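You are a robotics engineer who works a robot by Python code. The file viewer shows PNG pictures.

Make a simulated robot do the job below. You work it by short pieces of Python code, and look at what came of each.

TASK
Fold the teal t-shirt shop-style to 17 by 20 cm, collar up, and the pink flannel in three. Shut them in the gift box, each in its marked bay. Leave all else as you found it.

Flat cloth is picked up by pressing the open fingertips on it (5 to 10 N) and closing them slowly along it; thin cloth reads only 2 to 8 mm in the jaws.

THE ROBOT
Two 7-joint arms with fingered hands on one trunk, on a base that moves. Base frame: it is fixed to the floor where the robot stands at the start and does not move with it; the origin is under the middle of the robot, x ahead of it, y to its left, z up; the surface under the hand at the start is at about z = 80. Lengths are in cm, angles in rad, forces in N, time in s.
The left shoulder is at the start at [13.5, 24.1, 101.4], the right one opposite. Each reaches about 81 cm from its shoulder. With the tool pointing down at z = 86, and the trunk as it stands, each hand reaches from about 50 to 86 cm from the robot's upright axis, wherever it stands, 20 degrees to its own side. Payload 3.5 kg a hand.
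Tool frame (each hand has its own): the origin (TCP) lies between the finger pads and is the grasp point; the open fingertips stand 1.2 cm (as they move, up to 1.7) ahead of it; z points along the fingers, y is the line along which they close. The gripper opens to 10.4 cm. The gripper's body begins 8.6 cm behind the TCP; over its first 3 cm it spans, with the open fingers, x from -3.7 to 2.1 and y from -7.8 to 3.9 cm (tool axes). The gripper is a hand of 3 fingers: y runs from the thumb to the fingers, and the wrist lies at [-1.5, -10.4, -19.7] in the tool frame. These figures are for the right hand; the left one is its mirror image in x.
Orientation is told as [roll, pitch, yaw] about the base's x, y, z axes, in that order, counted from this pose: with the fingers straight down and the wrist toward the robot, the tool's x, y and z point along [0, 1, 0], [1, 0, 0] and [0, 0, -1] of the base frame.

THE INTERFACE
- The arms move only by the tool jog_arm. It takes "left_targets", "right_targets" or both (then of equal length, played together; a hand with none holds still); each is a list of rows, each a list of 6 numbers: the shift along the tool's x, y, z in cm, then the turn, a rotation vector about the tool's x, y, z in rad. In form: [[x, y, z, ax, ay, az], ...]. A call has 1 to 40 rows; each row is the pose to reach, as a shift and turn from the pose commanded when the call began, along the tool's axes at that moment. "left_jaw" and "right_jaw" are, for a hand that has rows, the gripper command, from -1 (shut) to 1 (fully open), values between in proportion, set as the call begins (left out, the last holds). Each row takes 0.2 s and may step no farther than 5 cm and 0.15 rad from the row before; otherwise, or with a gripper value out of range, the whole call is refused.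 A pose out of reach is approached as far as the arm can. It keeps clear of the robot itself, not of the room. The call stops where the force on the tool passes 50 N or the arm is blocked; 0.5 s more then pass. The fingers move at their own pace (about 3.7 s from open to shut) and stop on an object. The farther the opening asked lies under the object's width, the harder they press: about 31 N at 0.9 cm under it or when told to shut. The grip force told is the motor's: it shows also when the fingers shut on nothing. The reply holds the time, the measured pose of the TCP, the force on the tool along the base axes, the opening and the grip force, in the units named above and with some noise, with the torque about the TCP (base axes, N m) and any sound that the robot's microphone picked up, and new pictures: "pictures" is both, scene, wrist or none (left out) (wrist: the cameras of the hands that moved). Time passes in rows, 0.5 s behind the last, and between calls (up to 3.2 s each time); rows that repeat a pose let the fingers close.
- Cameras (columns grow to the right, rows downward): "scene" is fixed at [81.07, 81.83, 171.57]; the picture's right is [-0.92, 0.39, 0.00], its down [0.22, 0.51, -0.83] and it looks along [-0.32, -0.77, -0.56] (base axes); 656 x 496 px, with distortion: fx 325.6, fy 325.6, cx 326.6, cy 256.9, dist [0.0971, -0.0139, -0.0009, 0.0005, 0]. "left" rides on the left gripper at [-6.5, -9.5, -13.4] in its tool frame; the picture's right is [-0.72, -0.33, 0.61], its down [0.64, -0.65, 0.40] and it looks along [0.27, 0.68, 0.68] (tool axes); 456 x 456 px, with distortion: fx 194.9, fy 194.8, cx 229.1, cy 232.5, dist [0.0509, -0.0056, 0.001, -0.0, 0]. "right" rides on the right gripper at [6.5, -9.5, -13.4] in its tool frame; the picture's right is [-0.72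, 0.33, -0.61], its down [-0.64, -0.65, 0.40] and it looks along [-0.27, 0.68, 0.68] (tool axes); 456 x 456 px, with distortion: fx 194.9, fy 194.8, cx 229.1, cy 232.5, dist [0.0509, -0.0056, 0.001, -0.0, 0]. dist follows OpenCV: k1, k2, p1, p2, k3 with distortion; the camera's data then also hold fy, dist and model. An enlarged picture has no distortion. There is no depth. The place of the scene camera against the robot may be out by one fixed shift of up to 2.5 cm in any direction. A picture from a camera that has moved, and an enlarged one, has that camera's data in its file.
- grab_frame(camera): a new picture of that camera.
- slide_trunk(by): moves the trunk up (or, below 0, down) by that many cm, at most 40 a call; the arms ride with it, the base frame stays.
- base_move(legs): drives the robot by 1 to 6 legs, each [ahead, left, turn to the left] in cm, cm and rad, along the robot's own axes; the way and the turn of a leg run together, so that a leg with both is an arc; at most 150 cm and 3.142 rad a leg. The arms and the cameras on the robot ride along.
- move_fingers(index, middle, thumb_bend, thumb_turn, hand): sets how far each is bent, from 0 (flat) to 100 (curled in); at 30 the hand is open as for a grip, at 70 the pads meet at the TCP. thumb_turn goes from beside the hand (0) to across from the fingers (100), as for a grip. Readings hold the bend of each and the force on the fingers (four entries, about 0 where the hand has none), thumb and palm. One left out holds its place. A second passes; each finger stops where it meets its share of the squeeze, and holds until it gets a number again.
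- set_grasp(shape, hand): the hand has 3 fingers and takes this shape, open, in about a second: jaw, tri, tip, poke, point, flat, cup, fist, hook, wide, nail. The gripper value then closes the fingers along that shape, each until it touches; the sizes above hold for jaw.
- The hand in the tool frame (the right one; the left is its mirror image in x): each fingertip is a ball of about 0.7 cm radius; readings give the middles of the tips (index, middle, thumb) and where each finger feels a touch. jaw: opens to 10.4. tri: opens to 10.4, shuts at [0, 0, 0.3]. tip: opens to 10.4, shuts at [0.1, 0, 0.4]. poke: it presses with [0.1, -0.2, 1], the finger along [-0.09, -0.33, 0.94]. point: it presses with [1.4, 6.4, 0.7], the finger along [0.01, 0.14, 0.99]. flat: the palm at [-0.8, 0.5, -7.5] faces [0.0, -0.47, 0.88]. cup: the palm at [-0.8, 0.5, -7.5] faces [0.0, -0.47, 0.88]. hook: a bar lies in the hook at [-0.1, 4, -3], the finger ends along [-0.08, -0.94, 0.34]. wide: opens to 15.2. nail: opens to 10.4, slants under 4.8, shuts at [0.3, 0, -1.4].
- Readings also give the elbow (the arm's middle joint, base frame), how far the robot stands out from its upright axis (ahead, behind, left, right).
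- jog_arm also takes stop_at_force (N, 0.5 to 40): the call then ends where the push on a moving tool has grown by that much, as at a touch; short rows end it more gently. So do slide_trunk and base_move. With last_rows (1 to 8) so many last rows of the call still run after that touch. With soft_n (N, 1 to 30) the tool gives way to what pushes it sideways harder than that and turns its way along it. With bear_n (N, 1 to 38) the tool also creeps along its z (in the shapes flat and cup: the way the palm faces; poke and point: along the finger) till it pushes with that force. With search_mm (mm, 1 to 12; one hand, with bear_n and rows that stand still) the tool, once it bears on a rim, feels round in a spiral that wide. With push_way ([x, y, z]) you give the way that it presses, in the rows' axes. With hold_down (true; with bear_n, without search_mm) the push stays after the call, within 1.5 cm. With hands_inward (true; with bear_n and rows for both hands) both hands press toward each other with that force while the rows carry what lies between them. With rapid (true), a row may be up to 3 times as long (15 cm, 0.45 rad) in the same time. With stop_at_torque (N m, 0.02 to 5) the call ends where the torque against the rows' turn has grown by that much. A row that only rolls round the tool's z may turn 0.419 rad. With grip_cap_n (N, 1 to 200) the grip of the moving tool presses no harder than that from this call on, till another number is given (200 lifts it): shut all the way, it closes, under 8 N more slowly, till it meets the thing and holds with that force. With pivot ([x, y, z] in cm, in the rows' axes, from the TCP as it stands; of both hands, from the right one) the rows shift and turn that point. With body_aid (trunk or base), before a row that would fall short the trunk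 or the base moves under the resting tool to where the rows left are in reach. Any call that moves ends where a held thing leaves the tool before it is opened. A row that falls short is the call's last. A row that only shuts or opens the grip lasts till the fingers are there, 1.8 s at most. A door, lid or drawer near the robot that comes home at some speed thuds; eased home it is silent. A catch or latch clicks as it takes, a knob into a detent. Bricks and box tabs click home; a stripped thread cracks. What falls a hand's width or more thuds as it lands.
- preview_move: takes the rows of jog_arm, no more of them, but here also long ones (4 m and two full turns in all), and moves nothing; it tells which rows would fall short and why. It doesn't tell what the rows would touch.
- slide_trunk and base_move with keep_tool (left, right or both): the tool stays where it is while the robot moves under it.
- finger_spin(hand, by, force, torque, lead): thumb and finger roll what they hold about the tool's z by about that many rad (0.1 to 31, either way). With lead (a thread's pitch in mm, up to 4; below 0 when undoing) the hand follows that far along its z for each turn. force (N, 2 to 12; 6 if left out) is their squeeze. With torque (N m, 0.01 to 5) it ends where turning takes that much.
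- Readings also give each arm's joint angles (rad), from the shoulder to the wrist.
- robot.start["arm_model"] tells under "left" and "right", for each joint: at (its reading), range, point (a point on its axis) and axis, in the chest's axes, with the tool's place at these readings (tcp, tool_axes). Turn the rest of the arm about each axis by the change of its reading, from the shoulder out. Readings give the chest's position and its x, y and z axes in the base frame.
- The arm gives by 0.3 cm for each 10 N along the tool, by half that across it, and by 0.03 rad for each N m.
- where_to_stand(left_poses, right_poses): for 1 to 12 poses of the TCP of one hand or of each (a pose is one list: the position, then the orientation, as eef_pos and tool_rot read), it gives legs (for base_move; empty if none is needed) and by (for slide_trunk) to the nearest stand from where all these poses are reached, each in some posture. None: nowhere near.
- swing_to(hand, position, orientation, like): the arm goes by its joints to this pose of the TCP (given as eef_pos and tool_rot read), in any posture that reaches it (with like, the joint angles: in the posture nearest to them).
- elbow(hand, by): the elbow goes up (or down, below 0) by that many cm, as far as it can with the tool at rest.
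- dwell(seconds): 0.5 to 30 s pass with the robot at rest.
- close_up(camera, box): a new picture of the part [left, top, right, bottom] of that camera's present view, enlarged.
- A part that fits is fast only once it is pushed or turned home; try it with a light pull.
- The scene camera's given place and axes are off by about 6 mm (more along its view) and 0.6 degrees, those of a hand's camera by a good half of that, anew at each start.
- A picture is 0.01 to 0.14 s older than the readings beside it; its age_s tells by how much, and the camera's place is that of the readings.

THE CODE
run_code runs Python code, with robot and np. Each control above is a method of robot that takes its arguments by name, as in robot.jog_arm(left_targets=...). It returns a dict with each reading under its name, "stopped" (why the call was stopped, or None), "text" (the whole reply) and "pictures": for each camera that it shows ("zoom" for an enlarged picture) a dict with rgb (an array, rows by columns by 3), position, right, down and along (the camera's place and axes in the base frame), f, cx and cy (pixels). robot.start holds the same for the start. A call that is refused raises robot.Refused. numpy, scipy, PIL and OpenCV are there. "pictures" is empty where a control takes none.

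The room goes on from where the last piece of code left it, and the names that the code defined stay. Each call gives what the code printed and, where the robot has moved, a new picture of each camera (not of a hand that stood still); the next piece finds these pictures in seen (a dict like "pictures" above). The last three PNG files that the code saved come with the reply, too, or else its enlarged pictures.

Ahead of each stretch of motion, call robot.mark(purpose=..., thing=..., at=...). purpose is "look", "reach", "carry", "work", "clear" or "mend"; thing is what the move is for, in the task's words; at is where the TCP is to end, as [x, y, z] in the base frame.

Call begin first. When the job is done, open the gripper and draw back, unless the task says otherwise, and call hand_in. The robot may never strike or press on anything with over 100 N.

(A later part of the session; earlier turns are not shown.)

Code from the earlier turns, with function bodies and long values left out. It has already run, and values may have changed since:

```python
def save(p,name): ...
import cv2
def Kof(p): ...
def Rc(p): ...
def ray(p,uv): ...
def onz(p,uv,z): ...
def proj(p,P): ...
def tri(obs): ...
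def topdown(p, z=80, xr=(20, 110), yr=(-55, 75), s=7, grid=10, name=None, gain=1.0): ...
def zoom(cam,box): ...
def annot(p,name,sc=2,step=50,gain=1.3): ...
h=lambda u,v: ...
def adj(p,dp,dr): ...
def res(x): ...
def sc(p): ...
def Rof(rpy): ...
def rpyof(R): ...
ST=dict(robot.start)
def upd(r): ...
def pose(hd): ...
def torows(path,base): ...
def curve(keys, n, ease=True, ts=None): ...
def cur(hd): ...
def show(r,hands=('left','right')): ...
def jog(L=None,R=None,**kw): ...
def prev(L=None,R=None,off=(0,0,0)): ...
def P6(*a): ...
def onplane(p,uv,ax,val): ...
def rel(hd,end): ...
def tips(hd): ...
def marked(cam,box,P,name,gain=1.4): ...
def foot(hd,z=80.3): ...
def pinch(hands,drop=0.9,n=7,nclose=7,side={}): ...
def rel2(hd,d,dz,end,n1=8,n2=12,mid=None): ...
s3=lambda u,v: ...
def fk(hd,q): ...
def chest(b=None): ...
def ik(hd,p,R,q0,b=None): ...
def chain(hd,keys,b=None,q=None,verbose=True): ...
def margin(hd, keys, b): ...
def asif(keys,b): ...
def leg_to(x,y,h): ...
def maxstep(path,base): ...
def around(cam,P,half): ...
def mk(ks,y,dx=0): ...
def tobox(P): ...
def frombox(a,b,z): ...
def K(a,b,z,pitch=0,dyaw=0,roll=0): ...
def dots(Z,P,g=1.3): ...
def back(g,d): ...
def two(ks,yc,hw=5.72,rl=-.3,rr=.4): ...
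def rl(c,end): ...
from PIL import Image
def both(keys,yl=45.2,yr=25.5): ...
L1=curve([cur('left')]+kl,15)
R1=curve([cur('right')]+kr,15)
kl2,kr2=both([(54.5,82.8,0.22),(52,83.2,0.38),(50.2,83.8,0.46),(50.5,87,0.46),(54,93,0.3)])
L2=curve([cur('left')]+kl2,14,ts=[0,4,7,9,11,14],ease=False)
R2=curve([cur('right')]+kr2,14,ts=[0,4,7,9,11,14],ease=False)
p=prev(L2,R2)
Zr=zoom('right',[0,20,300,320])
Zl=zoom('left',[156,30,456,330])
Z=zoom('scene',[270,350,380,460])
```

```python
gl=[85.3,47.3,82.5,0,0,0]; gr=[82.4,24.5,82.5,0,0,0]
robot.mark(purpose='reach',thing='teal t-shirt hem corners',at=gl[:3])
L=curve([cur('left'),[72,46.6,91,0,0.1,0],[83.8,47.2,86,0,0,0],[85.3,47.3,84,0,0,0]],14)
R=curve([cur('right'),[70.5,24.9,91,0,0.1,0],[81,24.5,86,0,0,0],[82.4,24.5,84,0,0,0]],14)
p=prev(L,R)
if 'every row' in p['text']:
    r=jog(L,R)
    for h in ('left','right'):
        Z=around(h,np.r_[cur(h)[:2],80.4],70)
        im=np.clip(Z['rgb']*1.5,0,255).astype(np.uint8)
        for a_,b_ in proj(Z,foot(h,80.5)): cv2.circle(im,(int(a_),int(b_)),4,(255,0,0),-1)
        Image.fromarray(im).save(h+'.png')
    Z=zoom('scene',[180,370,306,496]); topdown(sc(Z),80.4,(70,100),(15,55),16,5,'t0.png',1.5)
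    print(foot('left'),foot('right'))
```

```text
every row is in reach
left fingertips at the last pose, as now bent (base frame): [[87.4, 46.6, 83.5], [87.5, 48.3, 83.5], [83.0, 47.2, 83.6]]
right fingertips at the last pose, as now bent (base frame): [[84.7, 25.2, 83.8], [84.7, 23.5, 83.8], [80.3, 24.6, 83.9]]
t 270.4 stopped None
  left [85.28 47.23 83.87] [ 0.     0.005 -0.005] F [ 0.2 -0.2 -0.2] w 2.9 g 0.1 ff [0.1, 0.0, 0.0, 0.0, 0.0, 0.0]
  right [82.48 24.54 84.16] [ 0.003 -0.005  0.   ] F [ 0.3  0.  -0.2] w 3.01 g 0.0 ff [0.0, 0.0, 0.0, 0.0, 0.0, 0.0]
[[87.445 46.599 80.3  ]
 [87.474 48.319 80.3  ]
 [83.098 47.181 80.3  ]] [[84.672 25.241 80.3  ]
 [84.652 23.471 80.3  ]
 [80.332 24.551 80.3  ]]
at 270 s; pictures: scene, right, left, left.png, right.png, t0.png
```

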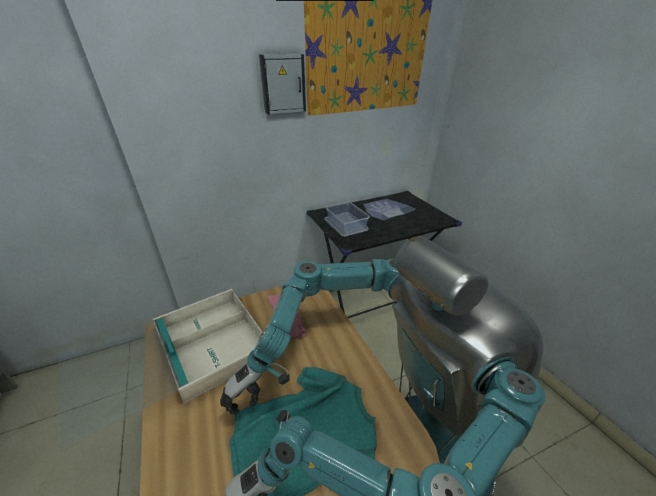

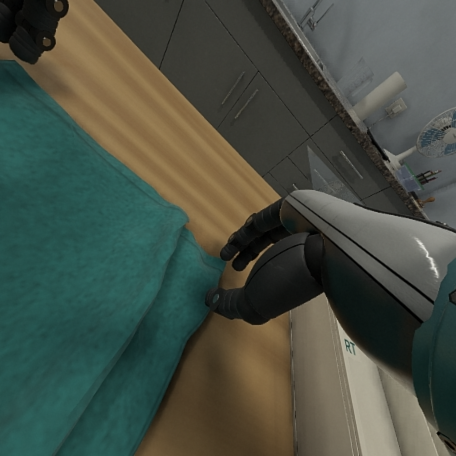

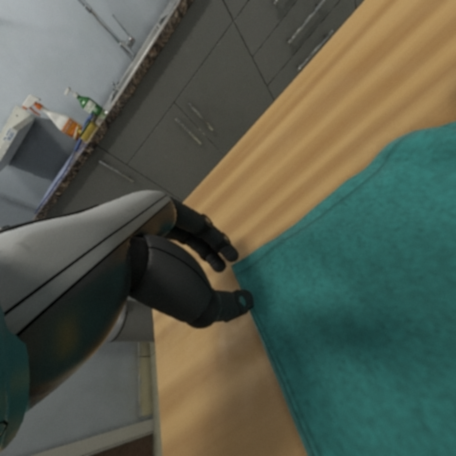

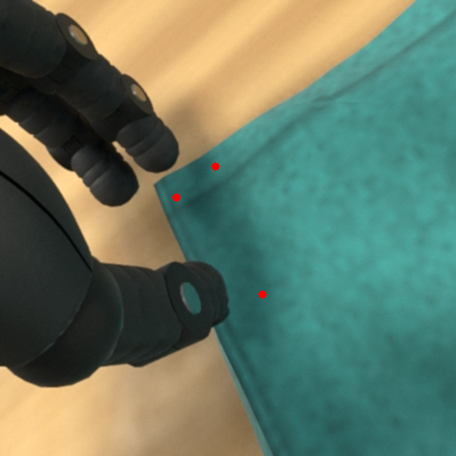

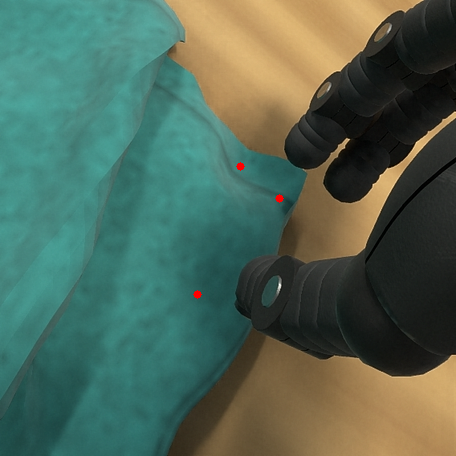

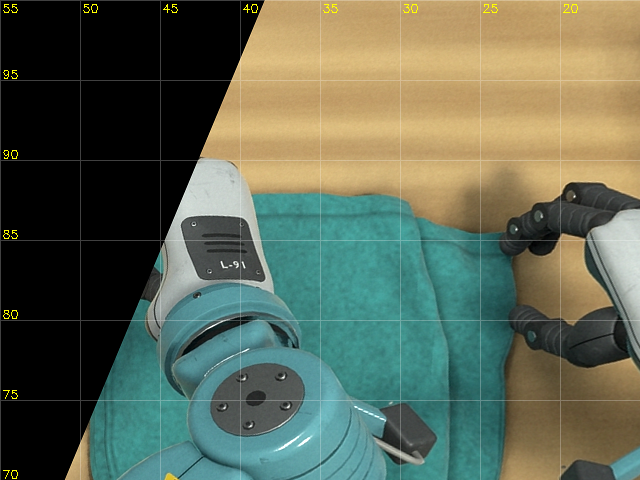

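```python
L=curve([cur('left'),[85.3,47.2,82.3,0,0,0]],2,ease=False);R=curve([cur('right'),[82.4,24.7,82.3,0,0,0]],2,ease=False)
r=jog(L,R)
r=pinch(['left','right'],drop=0.9,n=6,nclose=7)
for h in ('left','right'):
    Z=around(h,np.r_[cur(h)[:2],81],70); Image.fromarray(np.clip(Z['rgb']*1.5,0,255).astype(np.uint8)).save(h+'.png')
```

```text
t 271.1 stopped None
  left [85.31 47.2  82.28] [-0.003 -0.003  0.002] F [ 0.3  0.1 -0.2] w 2.9 g 0.1 ff [0.0, 0.1, 0.1, 0.0, 0.1, 0.1]
  right [82.4  24.72 82.34] [ 0.003 -0.005  0.   ] F [ 0.4 -0.5  0. ] w 3.01 g 0.1 ff [0.0, 0.0, 0.0, 0.0, 0.0, 0.0]
t 272.7 stopped None
  left [85.3  47.17 81.28] [-0.005 -0.007  0.003] F [0.5 0.5 6.7] w 2.94 g 0.1 ff [0.0, 0.0, 0.0, 0.0, 0.0, 0.1]
  right [82.39 24.76 81.4 ] [-0.002 -0.007 -0.002] F [ 0.2 -0.5  7.1] w 2.83 g 0.1 ff [0.1, 0.0, 0.1, 0.0, 0.0, 0.0]
t 275.9 stopped None
  left [85.31 47.13 81.28] [-0.005 -0.007  0.002] F [ 0.6 -0.9  5.6] w 0.0 g 31.2 ff [0.0, 0.0, 0.0, 0.1, 0.0, 0.0]
  right [82.39 24.77 81.41] [-0.002 -0.003  0.   ] F [-0.9 -0.4  6.3] w 0.0 g 30.7 ff [0.1, 0.0, 0.1, 0.0, 0.1, 0.1]
[[-0.75, 0.33, 0.37], [1.11, 0.14, 0.36], [0.22, -0.7, 0.33]]
[[0.66, 0.26, 0.38], [-1.08, 0.37, 0.34], [-0.03, -0.97, 0.31]]
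at 276 s; pictures: scene, right, left, left.png, right.png
```

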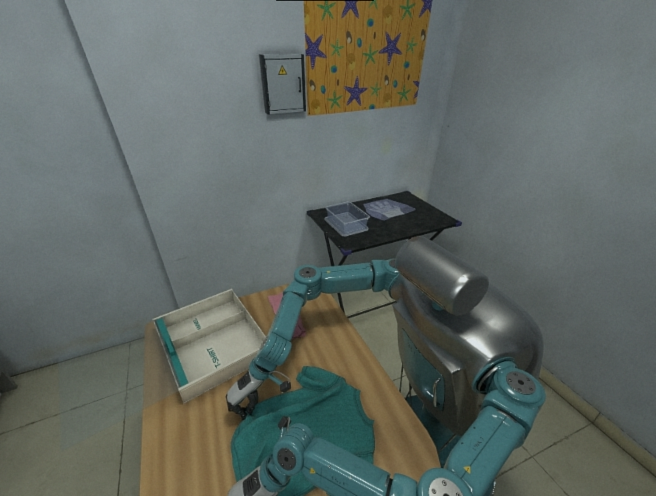

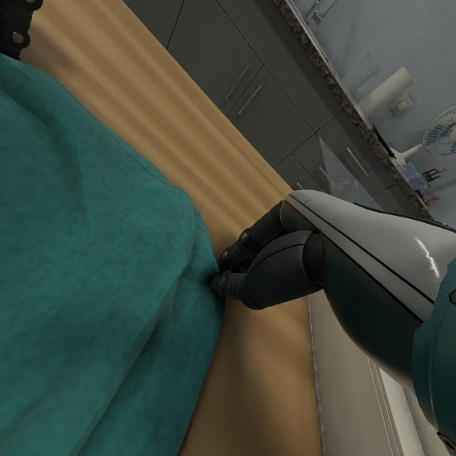

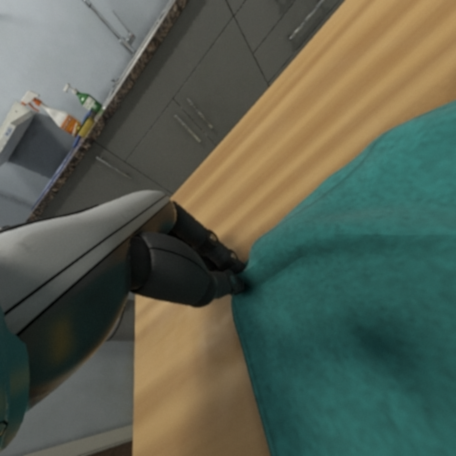

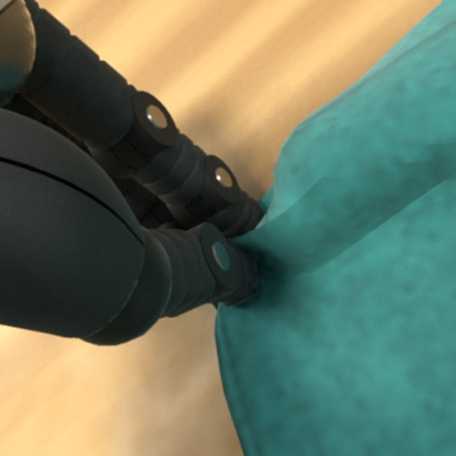

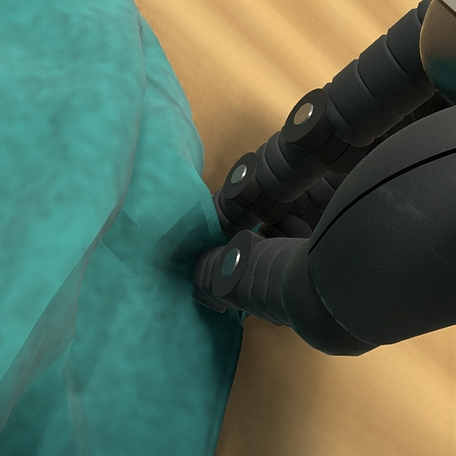

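```python
robot.mark(purpose='work',thing='teal t-shirt hem',at=[82,48.4,91])
L=curve([cur('left'),[84.7,47.4,84,0,-0.03,0],[82,48.4,91,0,-0.1,0]],10)
R=curve([cur('right'),[82.4,23.9,84,0,-0.03,0],[82,21.6,91,0,-0.1,0]],10)
r=jog(L,R)
Z=zoom('scene',[200,330,366,496]); 
Image.fromarray(np.clip(Z['rgb']*1.5,0,255).astype(np.uint8)).save('z0.png')
```

```text
t 278.4 stopped None
  left [82.03 48.42 90.63] [ 0.005 -0.096  0.004] F [ 0.3 -1.7 -0.5] w 0.0 g 31.3 ff [0.0, 0.0, 0.0, 0.0, 0.0, 0.0]
  right [82.02 21.54 90.58] [ 0.002 -0.096  0.002] F [ 0.5  0.7 -0.5] w 0.0 g 31.5 ff [0.0, 0.1, 0.1, 0.0, 0.0, 0.0]
at 279 s; pictures: scene, right, left, z0.png
```

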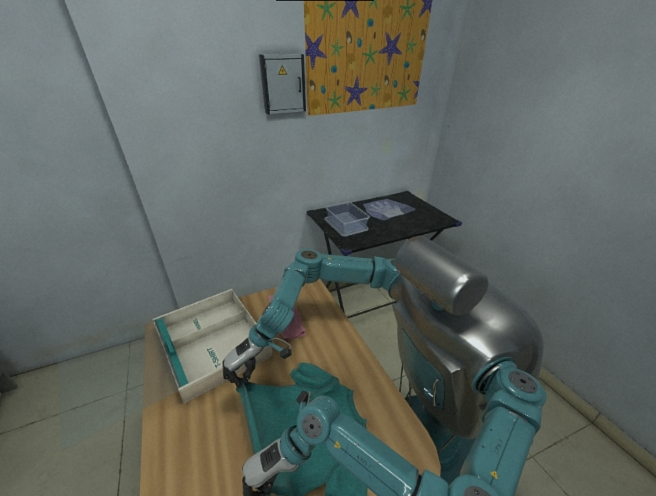

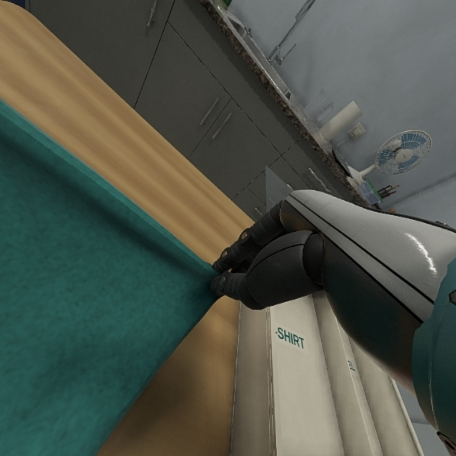

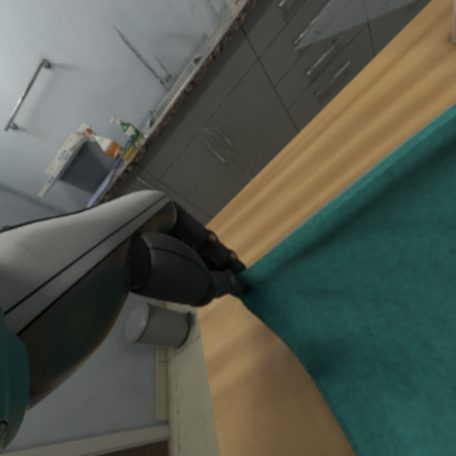

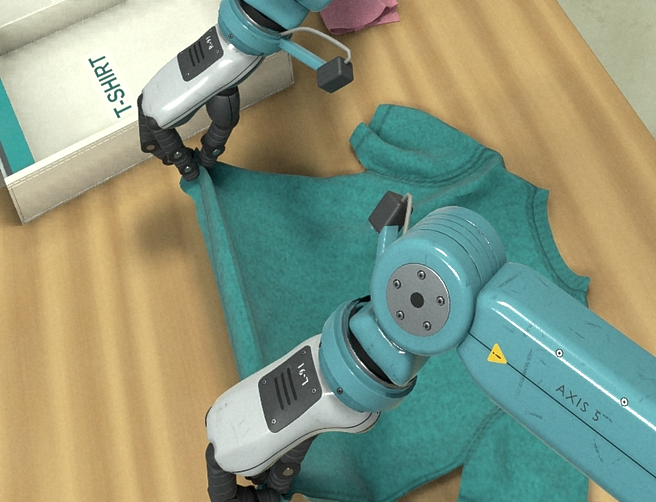

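```python
topdown(sc(Z),80.4,(40,100),(5,65),12,5,'t0.png',1.5);
```

```text
at 279 s; pictures: t0.png
```

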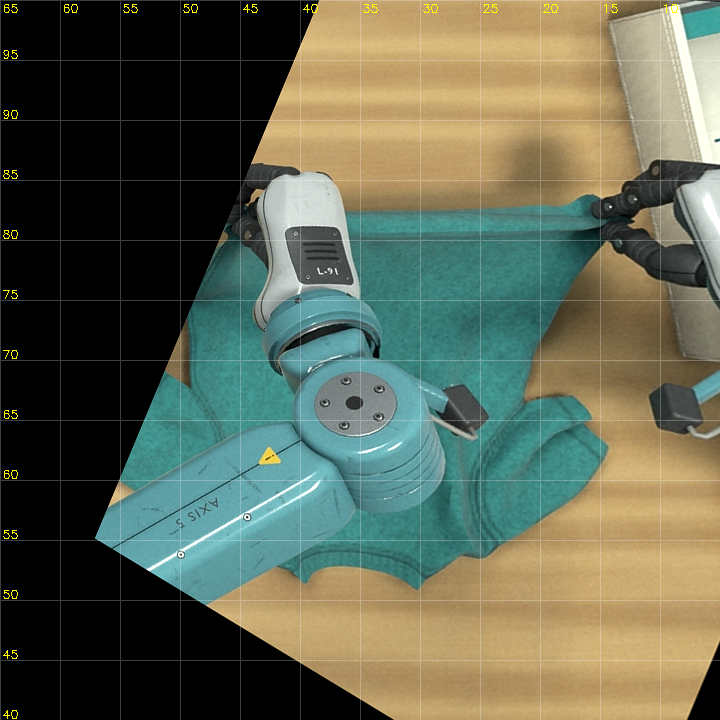

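```python
robot.mark(purpose='work',thing='teal t-shirt hem',at=[88,48.4,82.5])
L=curve([cur('left'),[85.7,48.4,86.3,0,-0.05,0],[88,48.4,82.5,0,0,0]],9)
R=curve([cur('right'),[85.7,21.6,86.3,0,-0.05,0],[88,21.6,82.5,0,0,0]],9)
p=prev(L,R)
if 'every row' in p['text']:
    r=jog(L,R)
    Z=zoom('scene',[190,330,386,496]); 
    topdown(sc(Z),80.4,(40,100),(5,65),12,5,'t0.png',1.5);
    Rf=curve([cur('right'),[88,23.0,85.0,-0.12,0,0],[88,26.8,86.3,-0.33,0,0],[88,30,84.8,-0.5,0,0],[88,31.2,82.9,-0.55,0,0]],12)
    Lf=curve([cur('left'),[88,48.4,82.8,-0.4,0,0]],12)
    p=prev(Lf,Rf)
```

```text
every row is in reach
left fingertips at the last pose, as now bent (base frame): [[88.3, 47.7, 82.0], [88.2, 49.5, 82.0], [87.4, 48.6, 82.1]]
right fingertips at the last pose, as now bent (base frame): [[88.3, 22.3, 82.1], [88.4, 20.5, 82.1], [87.0, 21.6, 82.2]]
t 280.8 stopped None
  left [87.99 48.35 82.41] [-0.003  0.004 -0.003] F [-0.1 -1.2 -0.2] w 0.0 g 31.2 ff [0.1, 0.1, 0.0, 0.0, 0.1, 0.0]
  right [87.97 21.66 82.48] [ 0.003 -0.002  0.   ] F [ 0.2  0.9 -0.3] w 0.0 g 31.0 ff [0.1, 0.1, 0.0, 0.0, 0.0, 0.1]
right hand would fall short: row 9, 10, 11, 12 (row 9: the arm is stretched; short by 1.2 cm and 0.052 rad; the last pose is in reach with the trunk moved by -10.0 cm; with body_aid the robot looks for a place from which the rows are in reach)
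left fingertips at the last pose, as now bent (base frame): [[88.3, 47.6, 82.7], [88.2, 49.3, 82.0], [87.4, 48.5, 82.5]]
right fingertips at the last pose, as now bent (base frame): [[88.3, 31.5, 82.1], [88.4, 30.0, 83.1], [87.0, 31.0, 82.6]]
at 281 s; pictures: scene, right, left, t0.png
```

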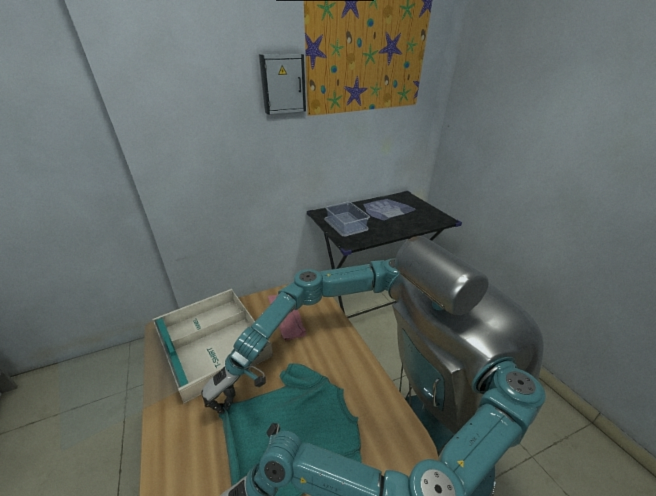

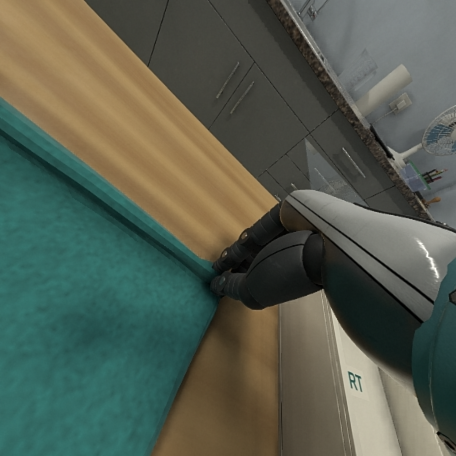

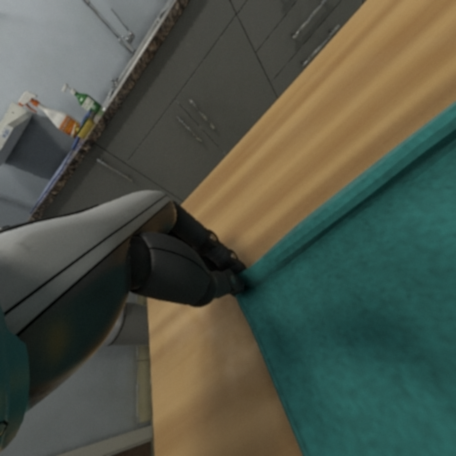

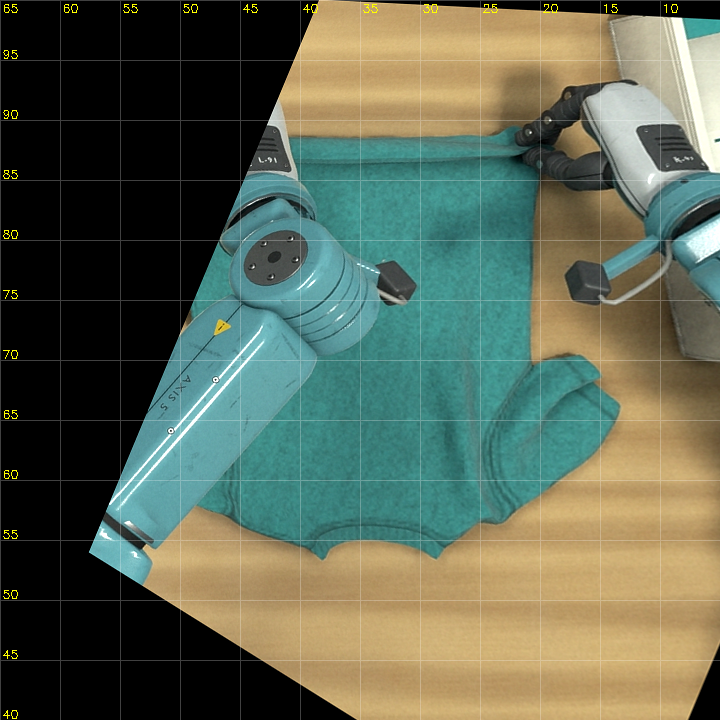

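```python
Z=zoom('scene',[200,385,290,475]); Image.fromarray(np.clip(Z['rgb']*1.6,0,255).astype(np.uint8)).save('z0.png')
Z=zoom('right',[90,180,260,350]); Image.fromarray(np.clip(Z['rgb']*1.7,0,255).astype(np.uint8)).save('z1.png')
Z=zoom('left',[200,180,370,350]); Image.fromarray(np.clip(Z['rgb']*1.4,0,255).astype(np.uint8)).save('z2.png')
```

```text
at 281 s; pictures: z0.png, z1.png, z2.png
```

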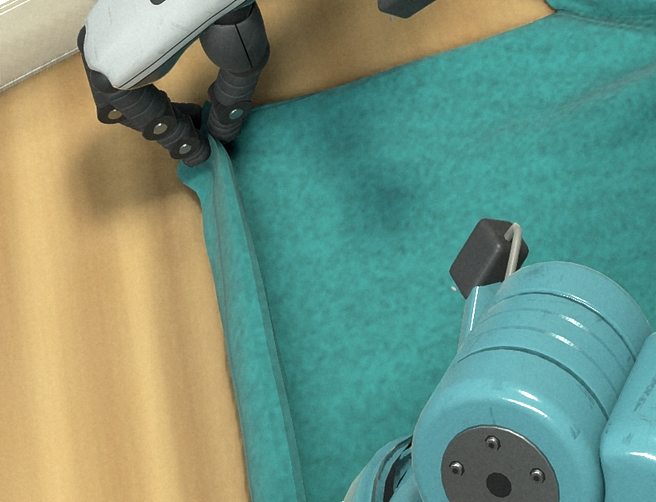

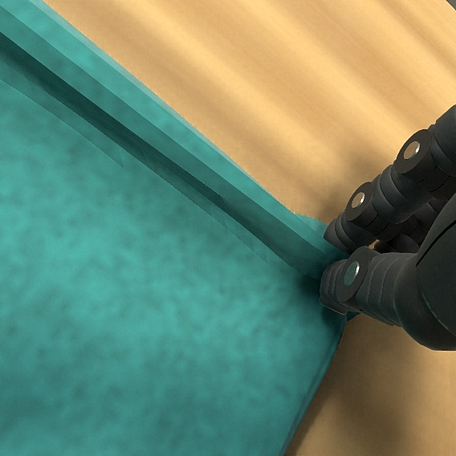

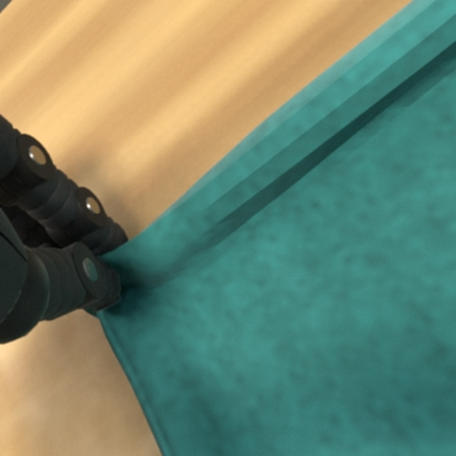

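```python
robot.mark(purpose='work',thing='teal t-shirt hem',at=[85.8,47.4,81.8])
L=curve([cur('left'),[88.0,47.5,83.8,0,-0.15,0],[86.8,47.2,82.9,0,-0.12,0],[85.6,47.2,81.9,0,0,0]],9)
R=curve([cur('right'),[88.0,21.7,83.8,0,-0.15,0],[86.8,21.5,82.9,0,-0.12,0],[85.6,21.2,81.9,0,0,0]],9)
r=jog(L,R)
Z=zoom('scene',[200,385,310,495]); Image.fromarray(np.clip(Z['rgb']*1.6,0,255).astype(np.uint8)).save('z0.png')
Z=zoom('scene',[190,330,386,496]); topdown(sc(Z),80.4,(40,100),(5,65),12,5,'t0.png',1.5);
```

```text
t 283.2 stopped None
  left [85.6  47.19 81.95] [-0.002 -0.002  0.002] F [ 1.  -0.5  0.9] w 0.0 g 31.5 ff [0.0, 0.0, 0.0, 0.0, 0.1, 0.0]
  right [85.68 21.16 81.89] [-0.007 -0.002  0.   ] F [0.7 0.  1. ] w 0.0 g 30.6 ff [0.0, 0.0, 0.0, 0.0, 0.1, 0.0]
at 283 s; pictures: scene, right, left, z0.png, t0.png
```

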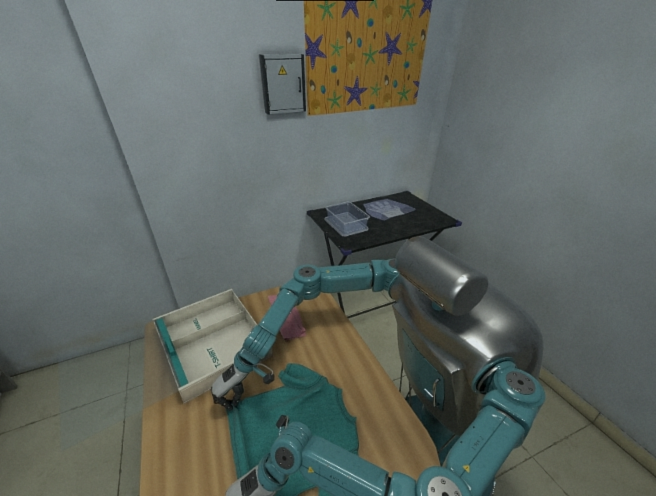

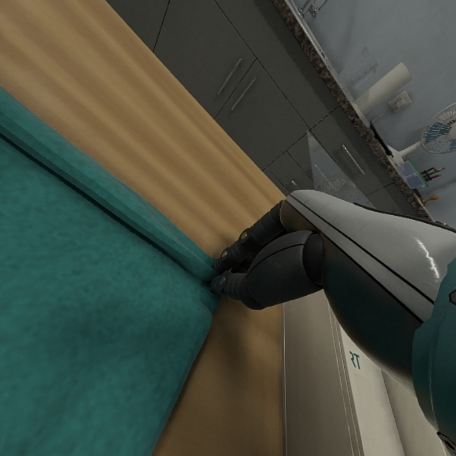

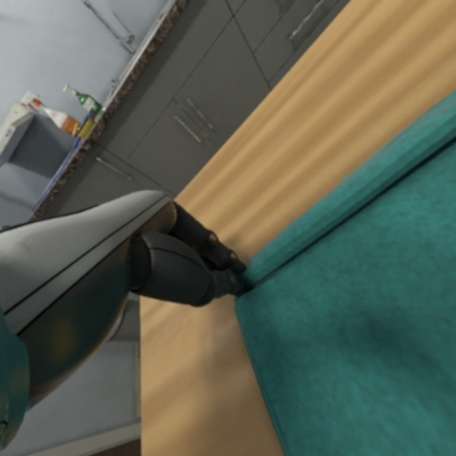

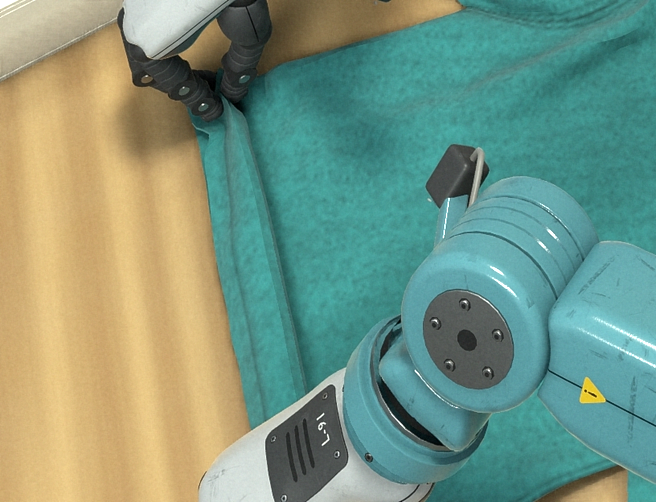

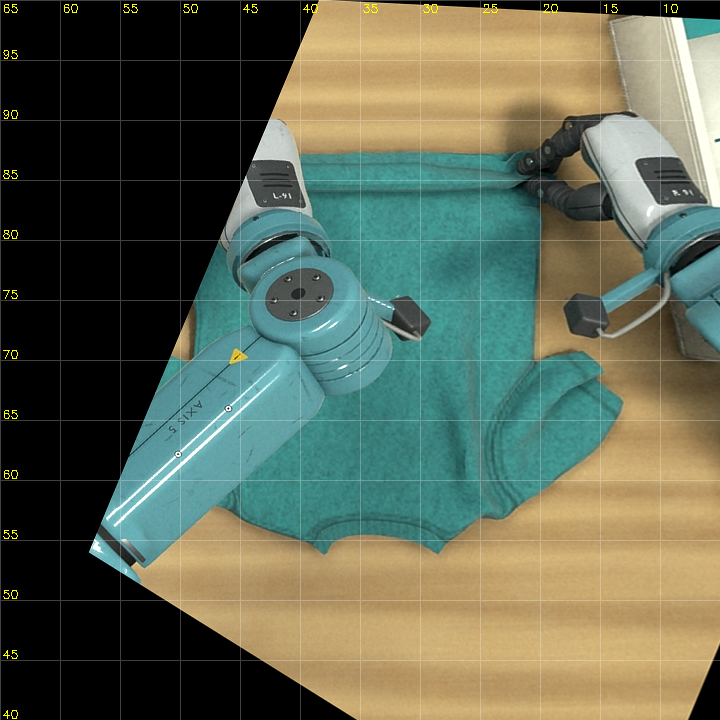

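```python
robot.mark(purpose='work',thing='teal t-shirt hem',at=[88.6,47.2,81.3])
rows=[[0,0,z,0,0,0] for z in (0.3,0.5,0.55)]
r=upd(robot.jog_arm(left_targets=rows,right_targets=rows,bear_n=5)); show(r)
rows=[[0,max(0,3.0*(i-1)/11),0,0,0,0] for i in range(1,13)]
r=upd(robot.jog_arm(left_targets=rows,right_targets=rows,bear_n=5,left_jaw=0.2,right_jaw=0.2)); show(r)
Z=zoom('scene',[200,385,310,495]); Image.fromarray(np.clip(Z['rgb']*1.6,0,255).astype(np.uint8)).save('z0.png')
Z=zoom('scene',[190,330,386,496]); topdown(sc(Z),80.4,(40,100),(5,65),12,5,'t0.png',1.5);
```

```text
t 284.1 stopped None
  left [85.58 47.17 81.52] [-0.002 -0.005  0.002] F [0.8 0.1 4. ] w 0.0 g 30.7 ff [0.1, 0.0, 0.0, 0.0, 0.0, 0.1]
  right [85.64 21.18 81.49] [-0.005 -0.004  0.   ] F [ 0.7 -0.6  4.3] w 0.0 g 31.2 ff [0.0, 0.0, 0.0, 0.0, 0.0, 0.1]
t 288.2 stopped None
  left [88.5  47.18 81.18] [-0.002  0.     0.   ] F [-1.4  0.1  5.4] w 6.26 g 0.0 ff [0.0, 0.2, 0.0, 0.1, 0.1, 0.0]
  right [88.53 21.1  81.32] [-0.007  0.002 -0.002] F [-1.2  0.   5. ] w 4.72 g 0.4 ff [0.1, 0.0, 0.0, 0.0, 0.0, 0.0]
at 288 s; pictures: scene, right, left, z0.png, t0.png
```

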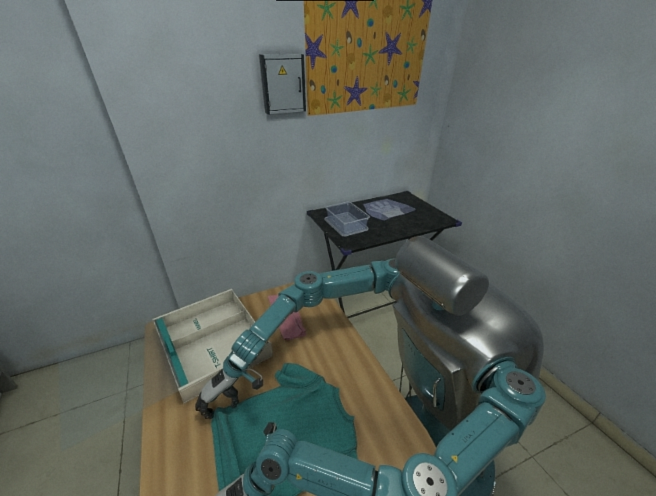

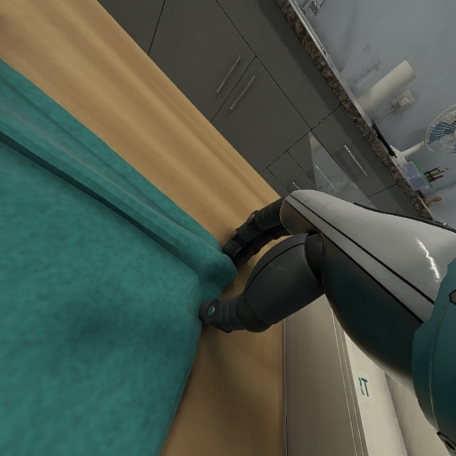

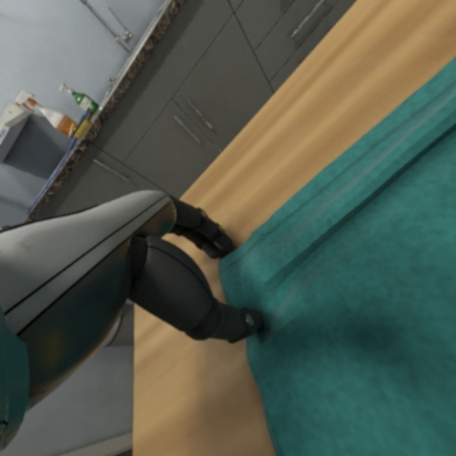

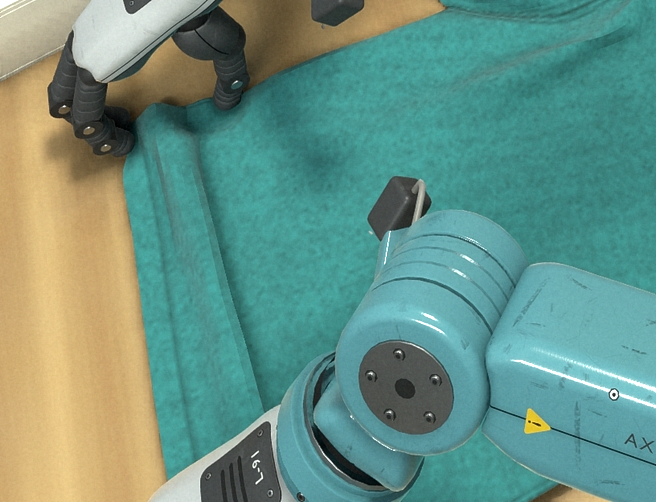

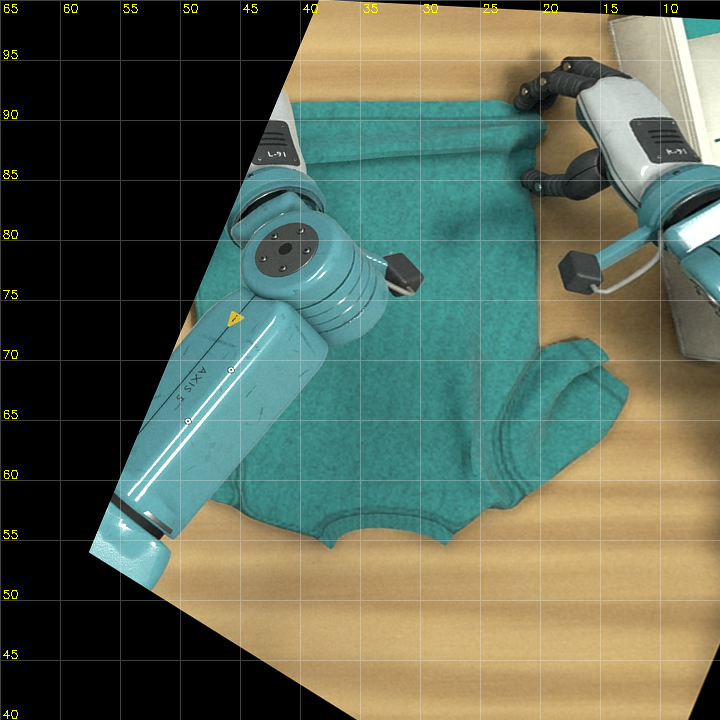

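```python
print(tips('left'),tips('right'),ST['left_bend'],ST['right_bend'])
for h in ('left','right'):
    Z=around(h,np.r_[cur(h)[:2],81],70); Image.fromarray(np.clip(Z['rgb']*1.6,0,255).astype(np.uint8)).save(h+'.png')
Z=zoom('scene',[195,390,245,440]); Image.fromarray(np.clip(Z['rgb']*1.6,0,255).astype(np.uint8)).save('z0.png')
```

```text
[[92.27  46.499 80.841]
 [92.38  48.249 80.748]
 [84.65  47.159 80.85 ]] [[91.27  21.661 80.871]
 [91.407 19.972 80.972]
 [85.129 21.154 80.996]] [46.0, 45.0, 47.0, 99.0] [54.0, 53.0, 51.0, 100.0]
at 288 s; pictures: left.png, right.png, z0.png
```

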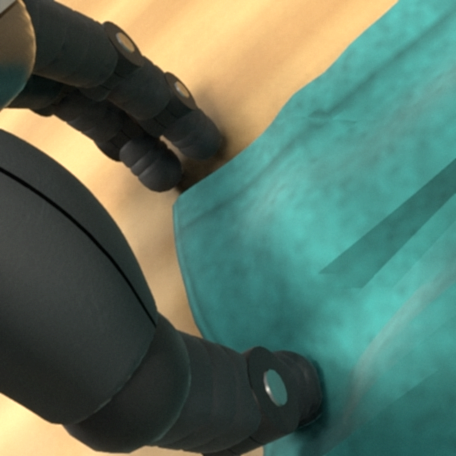

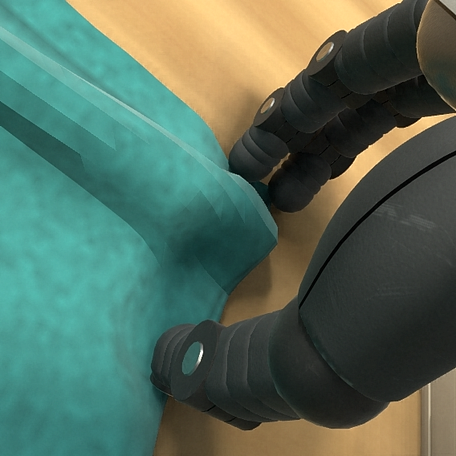

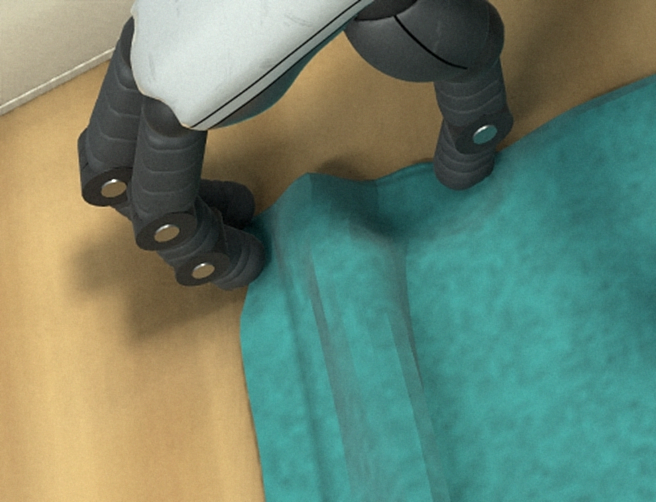

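```python
robot.mark(purpose='reach',thing='teal t-shirt sleeves',at=[67,53,91])
cl,cr=cur('left'),cur('right')
L=curve([cl,[88.5,47.2,84,0,0,0],[85,48.3,88,0,0,-0.15]],5,ease=False)
R=curve([cr,[88.7,21.1,84,0,0,0],[85,20.3,88,0,0,0.15]],5,ease=False)
L2=curve([[85,48.3,88,0,0,-0.15],[76,51.5,92,0,0,-0.7],[67.5,53,91,0,0,-1.2]],13)
R2=curve([[85,20.3,88,0,0,0.15],[76,17,92,0,0,0.7],[67.5,14.5,91,0,0,1.2]],13)
p=prev(L+L2,R+R2)
if 'every row' in p['text']:
    r=jog(L,R)
    r=jog(L2,R2,left_jaw=-0.45,right_jaw=-0.45)
    Z=zoom('scene',[190,330,386,496]); topdown(sc(Z),80.4,(40,100),(5,65),12,5,'t0.png',1.5);
    for h in ('left','right'):
        q=robot.grab_frame(camera=h)['pictures'][h]; topdown(q,80.4,(40,100),(5,65),12,5,h+'.png',1.4)
```

```text
every row is in reach
left fingertips at the last pose, as now bent (base frame): [[68.4, 49.2, 90.2], [70.0, 49.7, 90.2], [66.1, 56.7, 90.3]]
right fingertips at the last pose, as now bent (base frame): [[68.0, 17.3, 90.2], [69.6, 16.8, 90.2], [66.3, 11.3, 90.3]]
t 289.8 stopped None
  left [85.11 48.28 87.67] [ 0.007 -0.003 -0.148] F [ 0.6 -0.1 -0.5] w 6.37 g 0.0 ff [0.0, 0.1, 0.0, 0.1, 0.0, 0.0]
  right [85.1  20.33 87.66] [ 0.    -0.007  0.154] F [ 0.8 -0.3 -0.3] w 6.09 g 0.0 ff [0.0, 0.0, 0.0, 0.1, 0.1, 0.0]
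t 292.9 stopped None
  left [67.53 53.08 91.01] [ 0.    -0.003 -1.206] F [ 0.3  0.  -0.1] w 2.8 g 0.0 ff [0.0, 0.1, 0.0, 0.0, 0.0, 0.0]
  right [67.48 14.52 91.11] [ 0.009 -0.005  1.197] F [ 0.9  0.2 -0.1] w 2.9 g 0.0 ff [0.0, 0.1, 0.0, 0.0, 0.0, 0.0]
at 293 s; pictures: scene, right, left, t0.png, left.png, right.png
```

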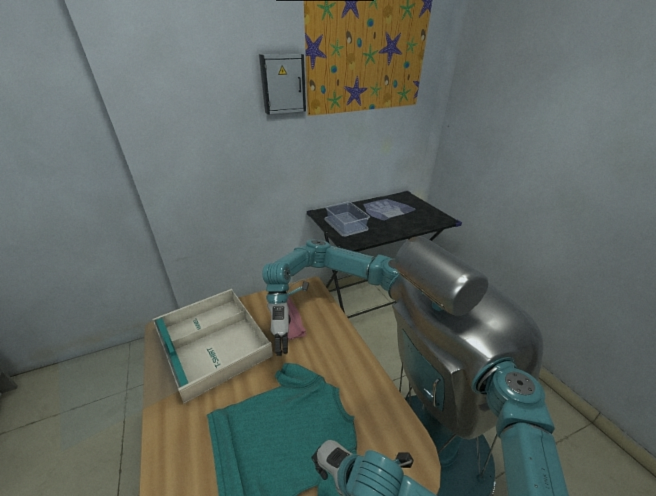

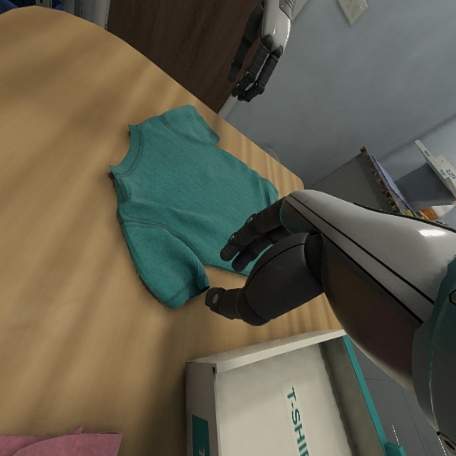

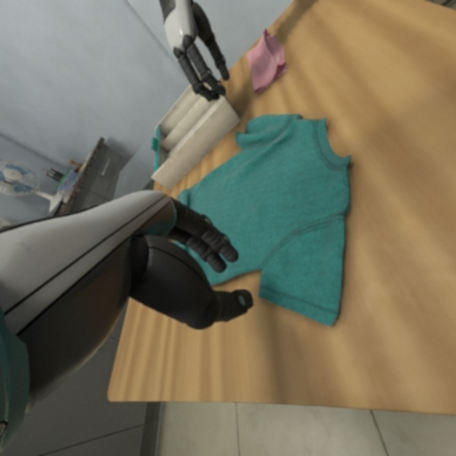

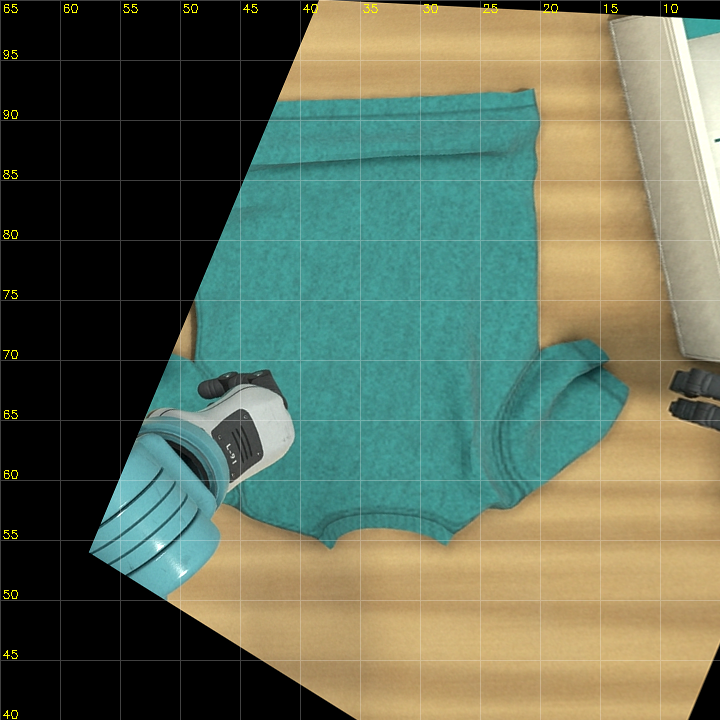

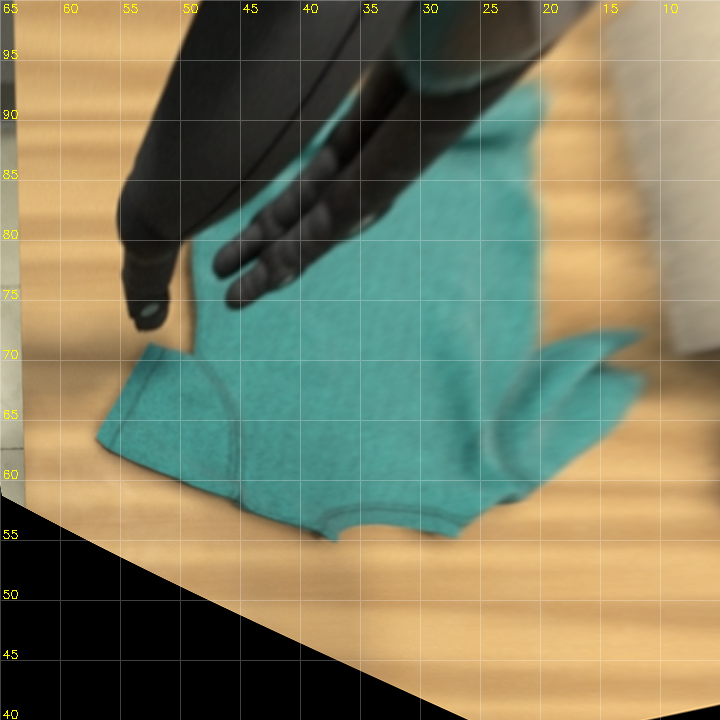

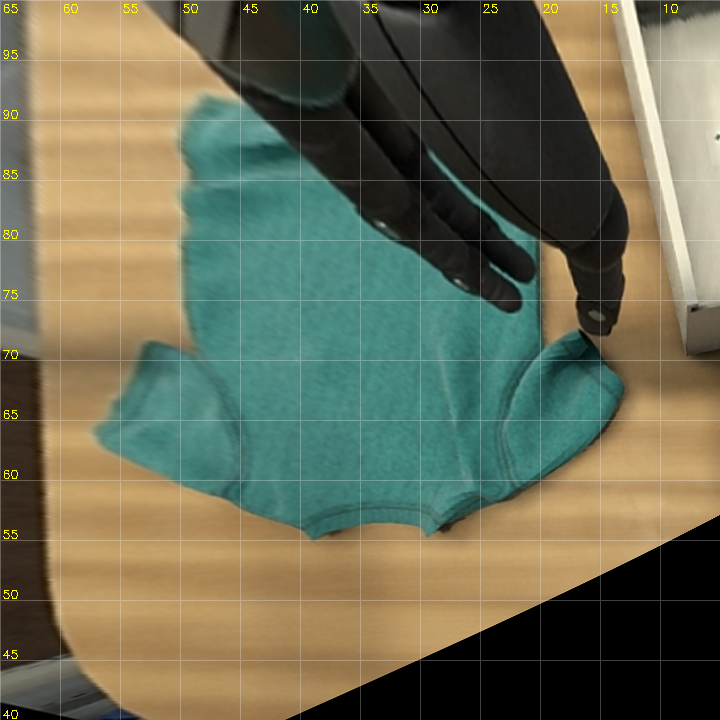

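```python
Zr=zoom('right',[110,200,230,320]); Image.fromarray(np.clip(Zr['rgb']*1.8,0,255).astype(np.uint8)).save('z1.png')
Zs=zoom('scene',[270,352,335,410]); Image.fromarray(np.clip(Zs['rgb']*1.7,0,255).astype(np.uint8)).save('z0.png')
Zl=zoom('left',[225,100,335,210]); Image.fromarray(np.clip(Zl['rgb']*1.3,0,255).astype(np.uint8)).save('z2.png')
```

```text
at 293 s; pictures: z1.png, z0.png, z2.png
```

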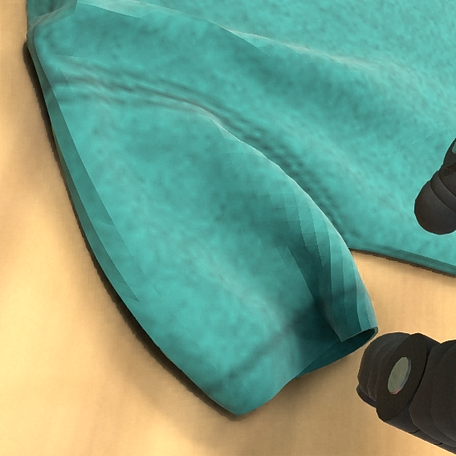

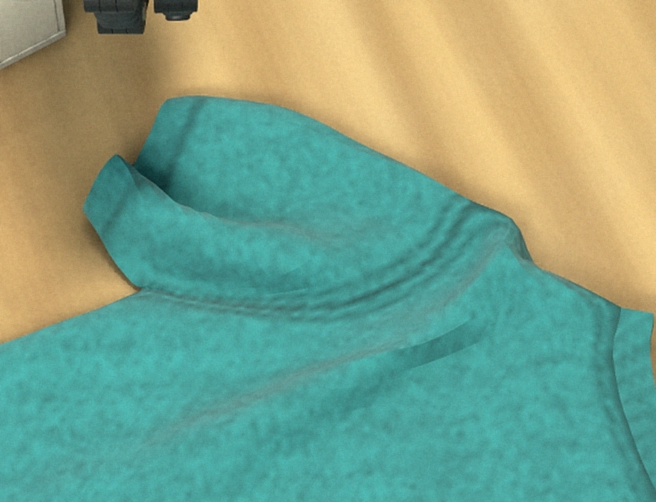

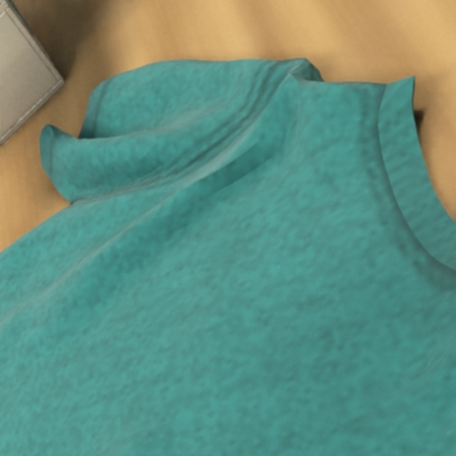

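```python
print({k:ST[k] for k in ST if 'allow' in k},ST['right_joint angles'],ST['left_joint angles'])
Ss=sc(Zs)
for nm,a_,b_,c_ in [('cuff top',(167,99),(238,415),(106,80)),('hump tip',(121,155),(377,330),(48,125)),('armpit',(143,290),None,(72,203)),('shoulder bump',(512,219),None,(303,60))]:
    obs=[(Ss,a_)]+([(Zr,b_)] if b_ else [])+[(Zl,c_)]
    print(nm,tri(obs))
topdown(Zr,80.6,(55,78),(5,30),28,1,'t1.png',1.7);topdown(Ss,80.6,(55,78),(5,30),28,1,'t0.png',1.7);
for yw in (1.6,1.9,2.2):
    print(yw); p=prev(None,curve([cur('right'),[66.3,15.4,82.3,0,0,yw]],12))
```

```text
{"left joints allow a turn about the tool's z of": [2.443, -3.665], "right joints allow a turn about the tool's z of": [3.665, -2.443]} [1.881, 0.934, -1.244, 1.773, 1.854, -1.269, -0.347] [1.833, 0.969, -1.182, 1.768, 1.854, -1.307, -0.396]
cuff top (array([67.535, 12.81 , 80.823]), [0.12511279590367222, 0.07577407953676972, 0.15134666010145081])
hump tip (array([70.576, 15.978, 82.717]), [0.4802349161935147, 0.6099142555723424, 0.22612011018080708])
armpit (array([70.749, 20.233, 80.413]), [0.132492374477682, 0.13249237447770912])
shoulder bump (array([58.076, 23.302, 81.537]), [0.19035763086468918, 0.19035763086468957])
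1.6
every row is in reach
right fingertips at the last pose, as now bent (base frame): [[65.6, 17.4, 81.8], [67.3, 17.5, 81.8], [66.4, 13.2, 82.0]]
1.9
every row is in reach
right fingertips at the last pose, as now bent (base frame): [[65.1, 17.2, 81.8], [66.7, 17.7, 81.8], [67.0, 13.3, 82.0]]
2.2
every row is in reach
right fingertips at the last pose, as now bent (base frame): [[64.6, 16.7, 81.8], [66.0, 17.7, 81.8], [67.6, 13.6, 82.0]]
at 293 s; pictures: scene, t1.png, t0.png
```

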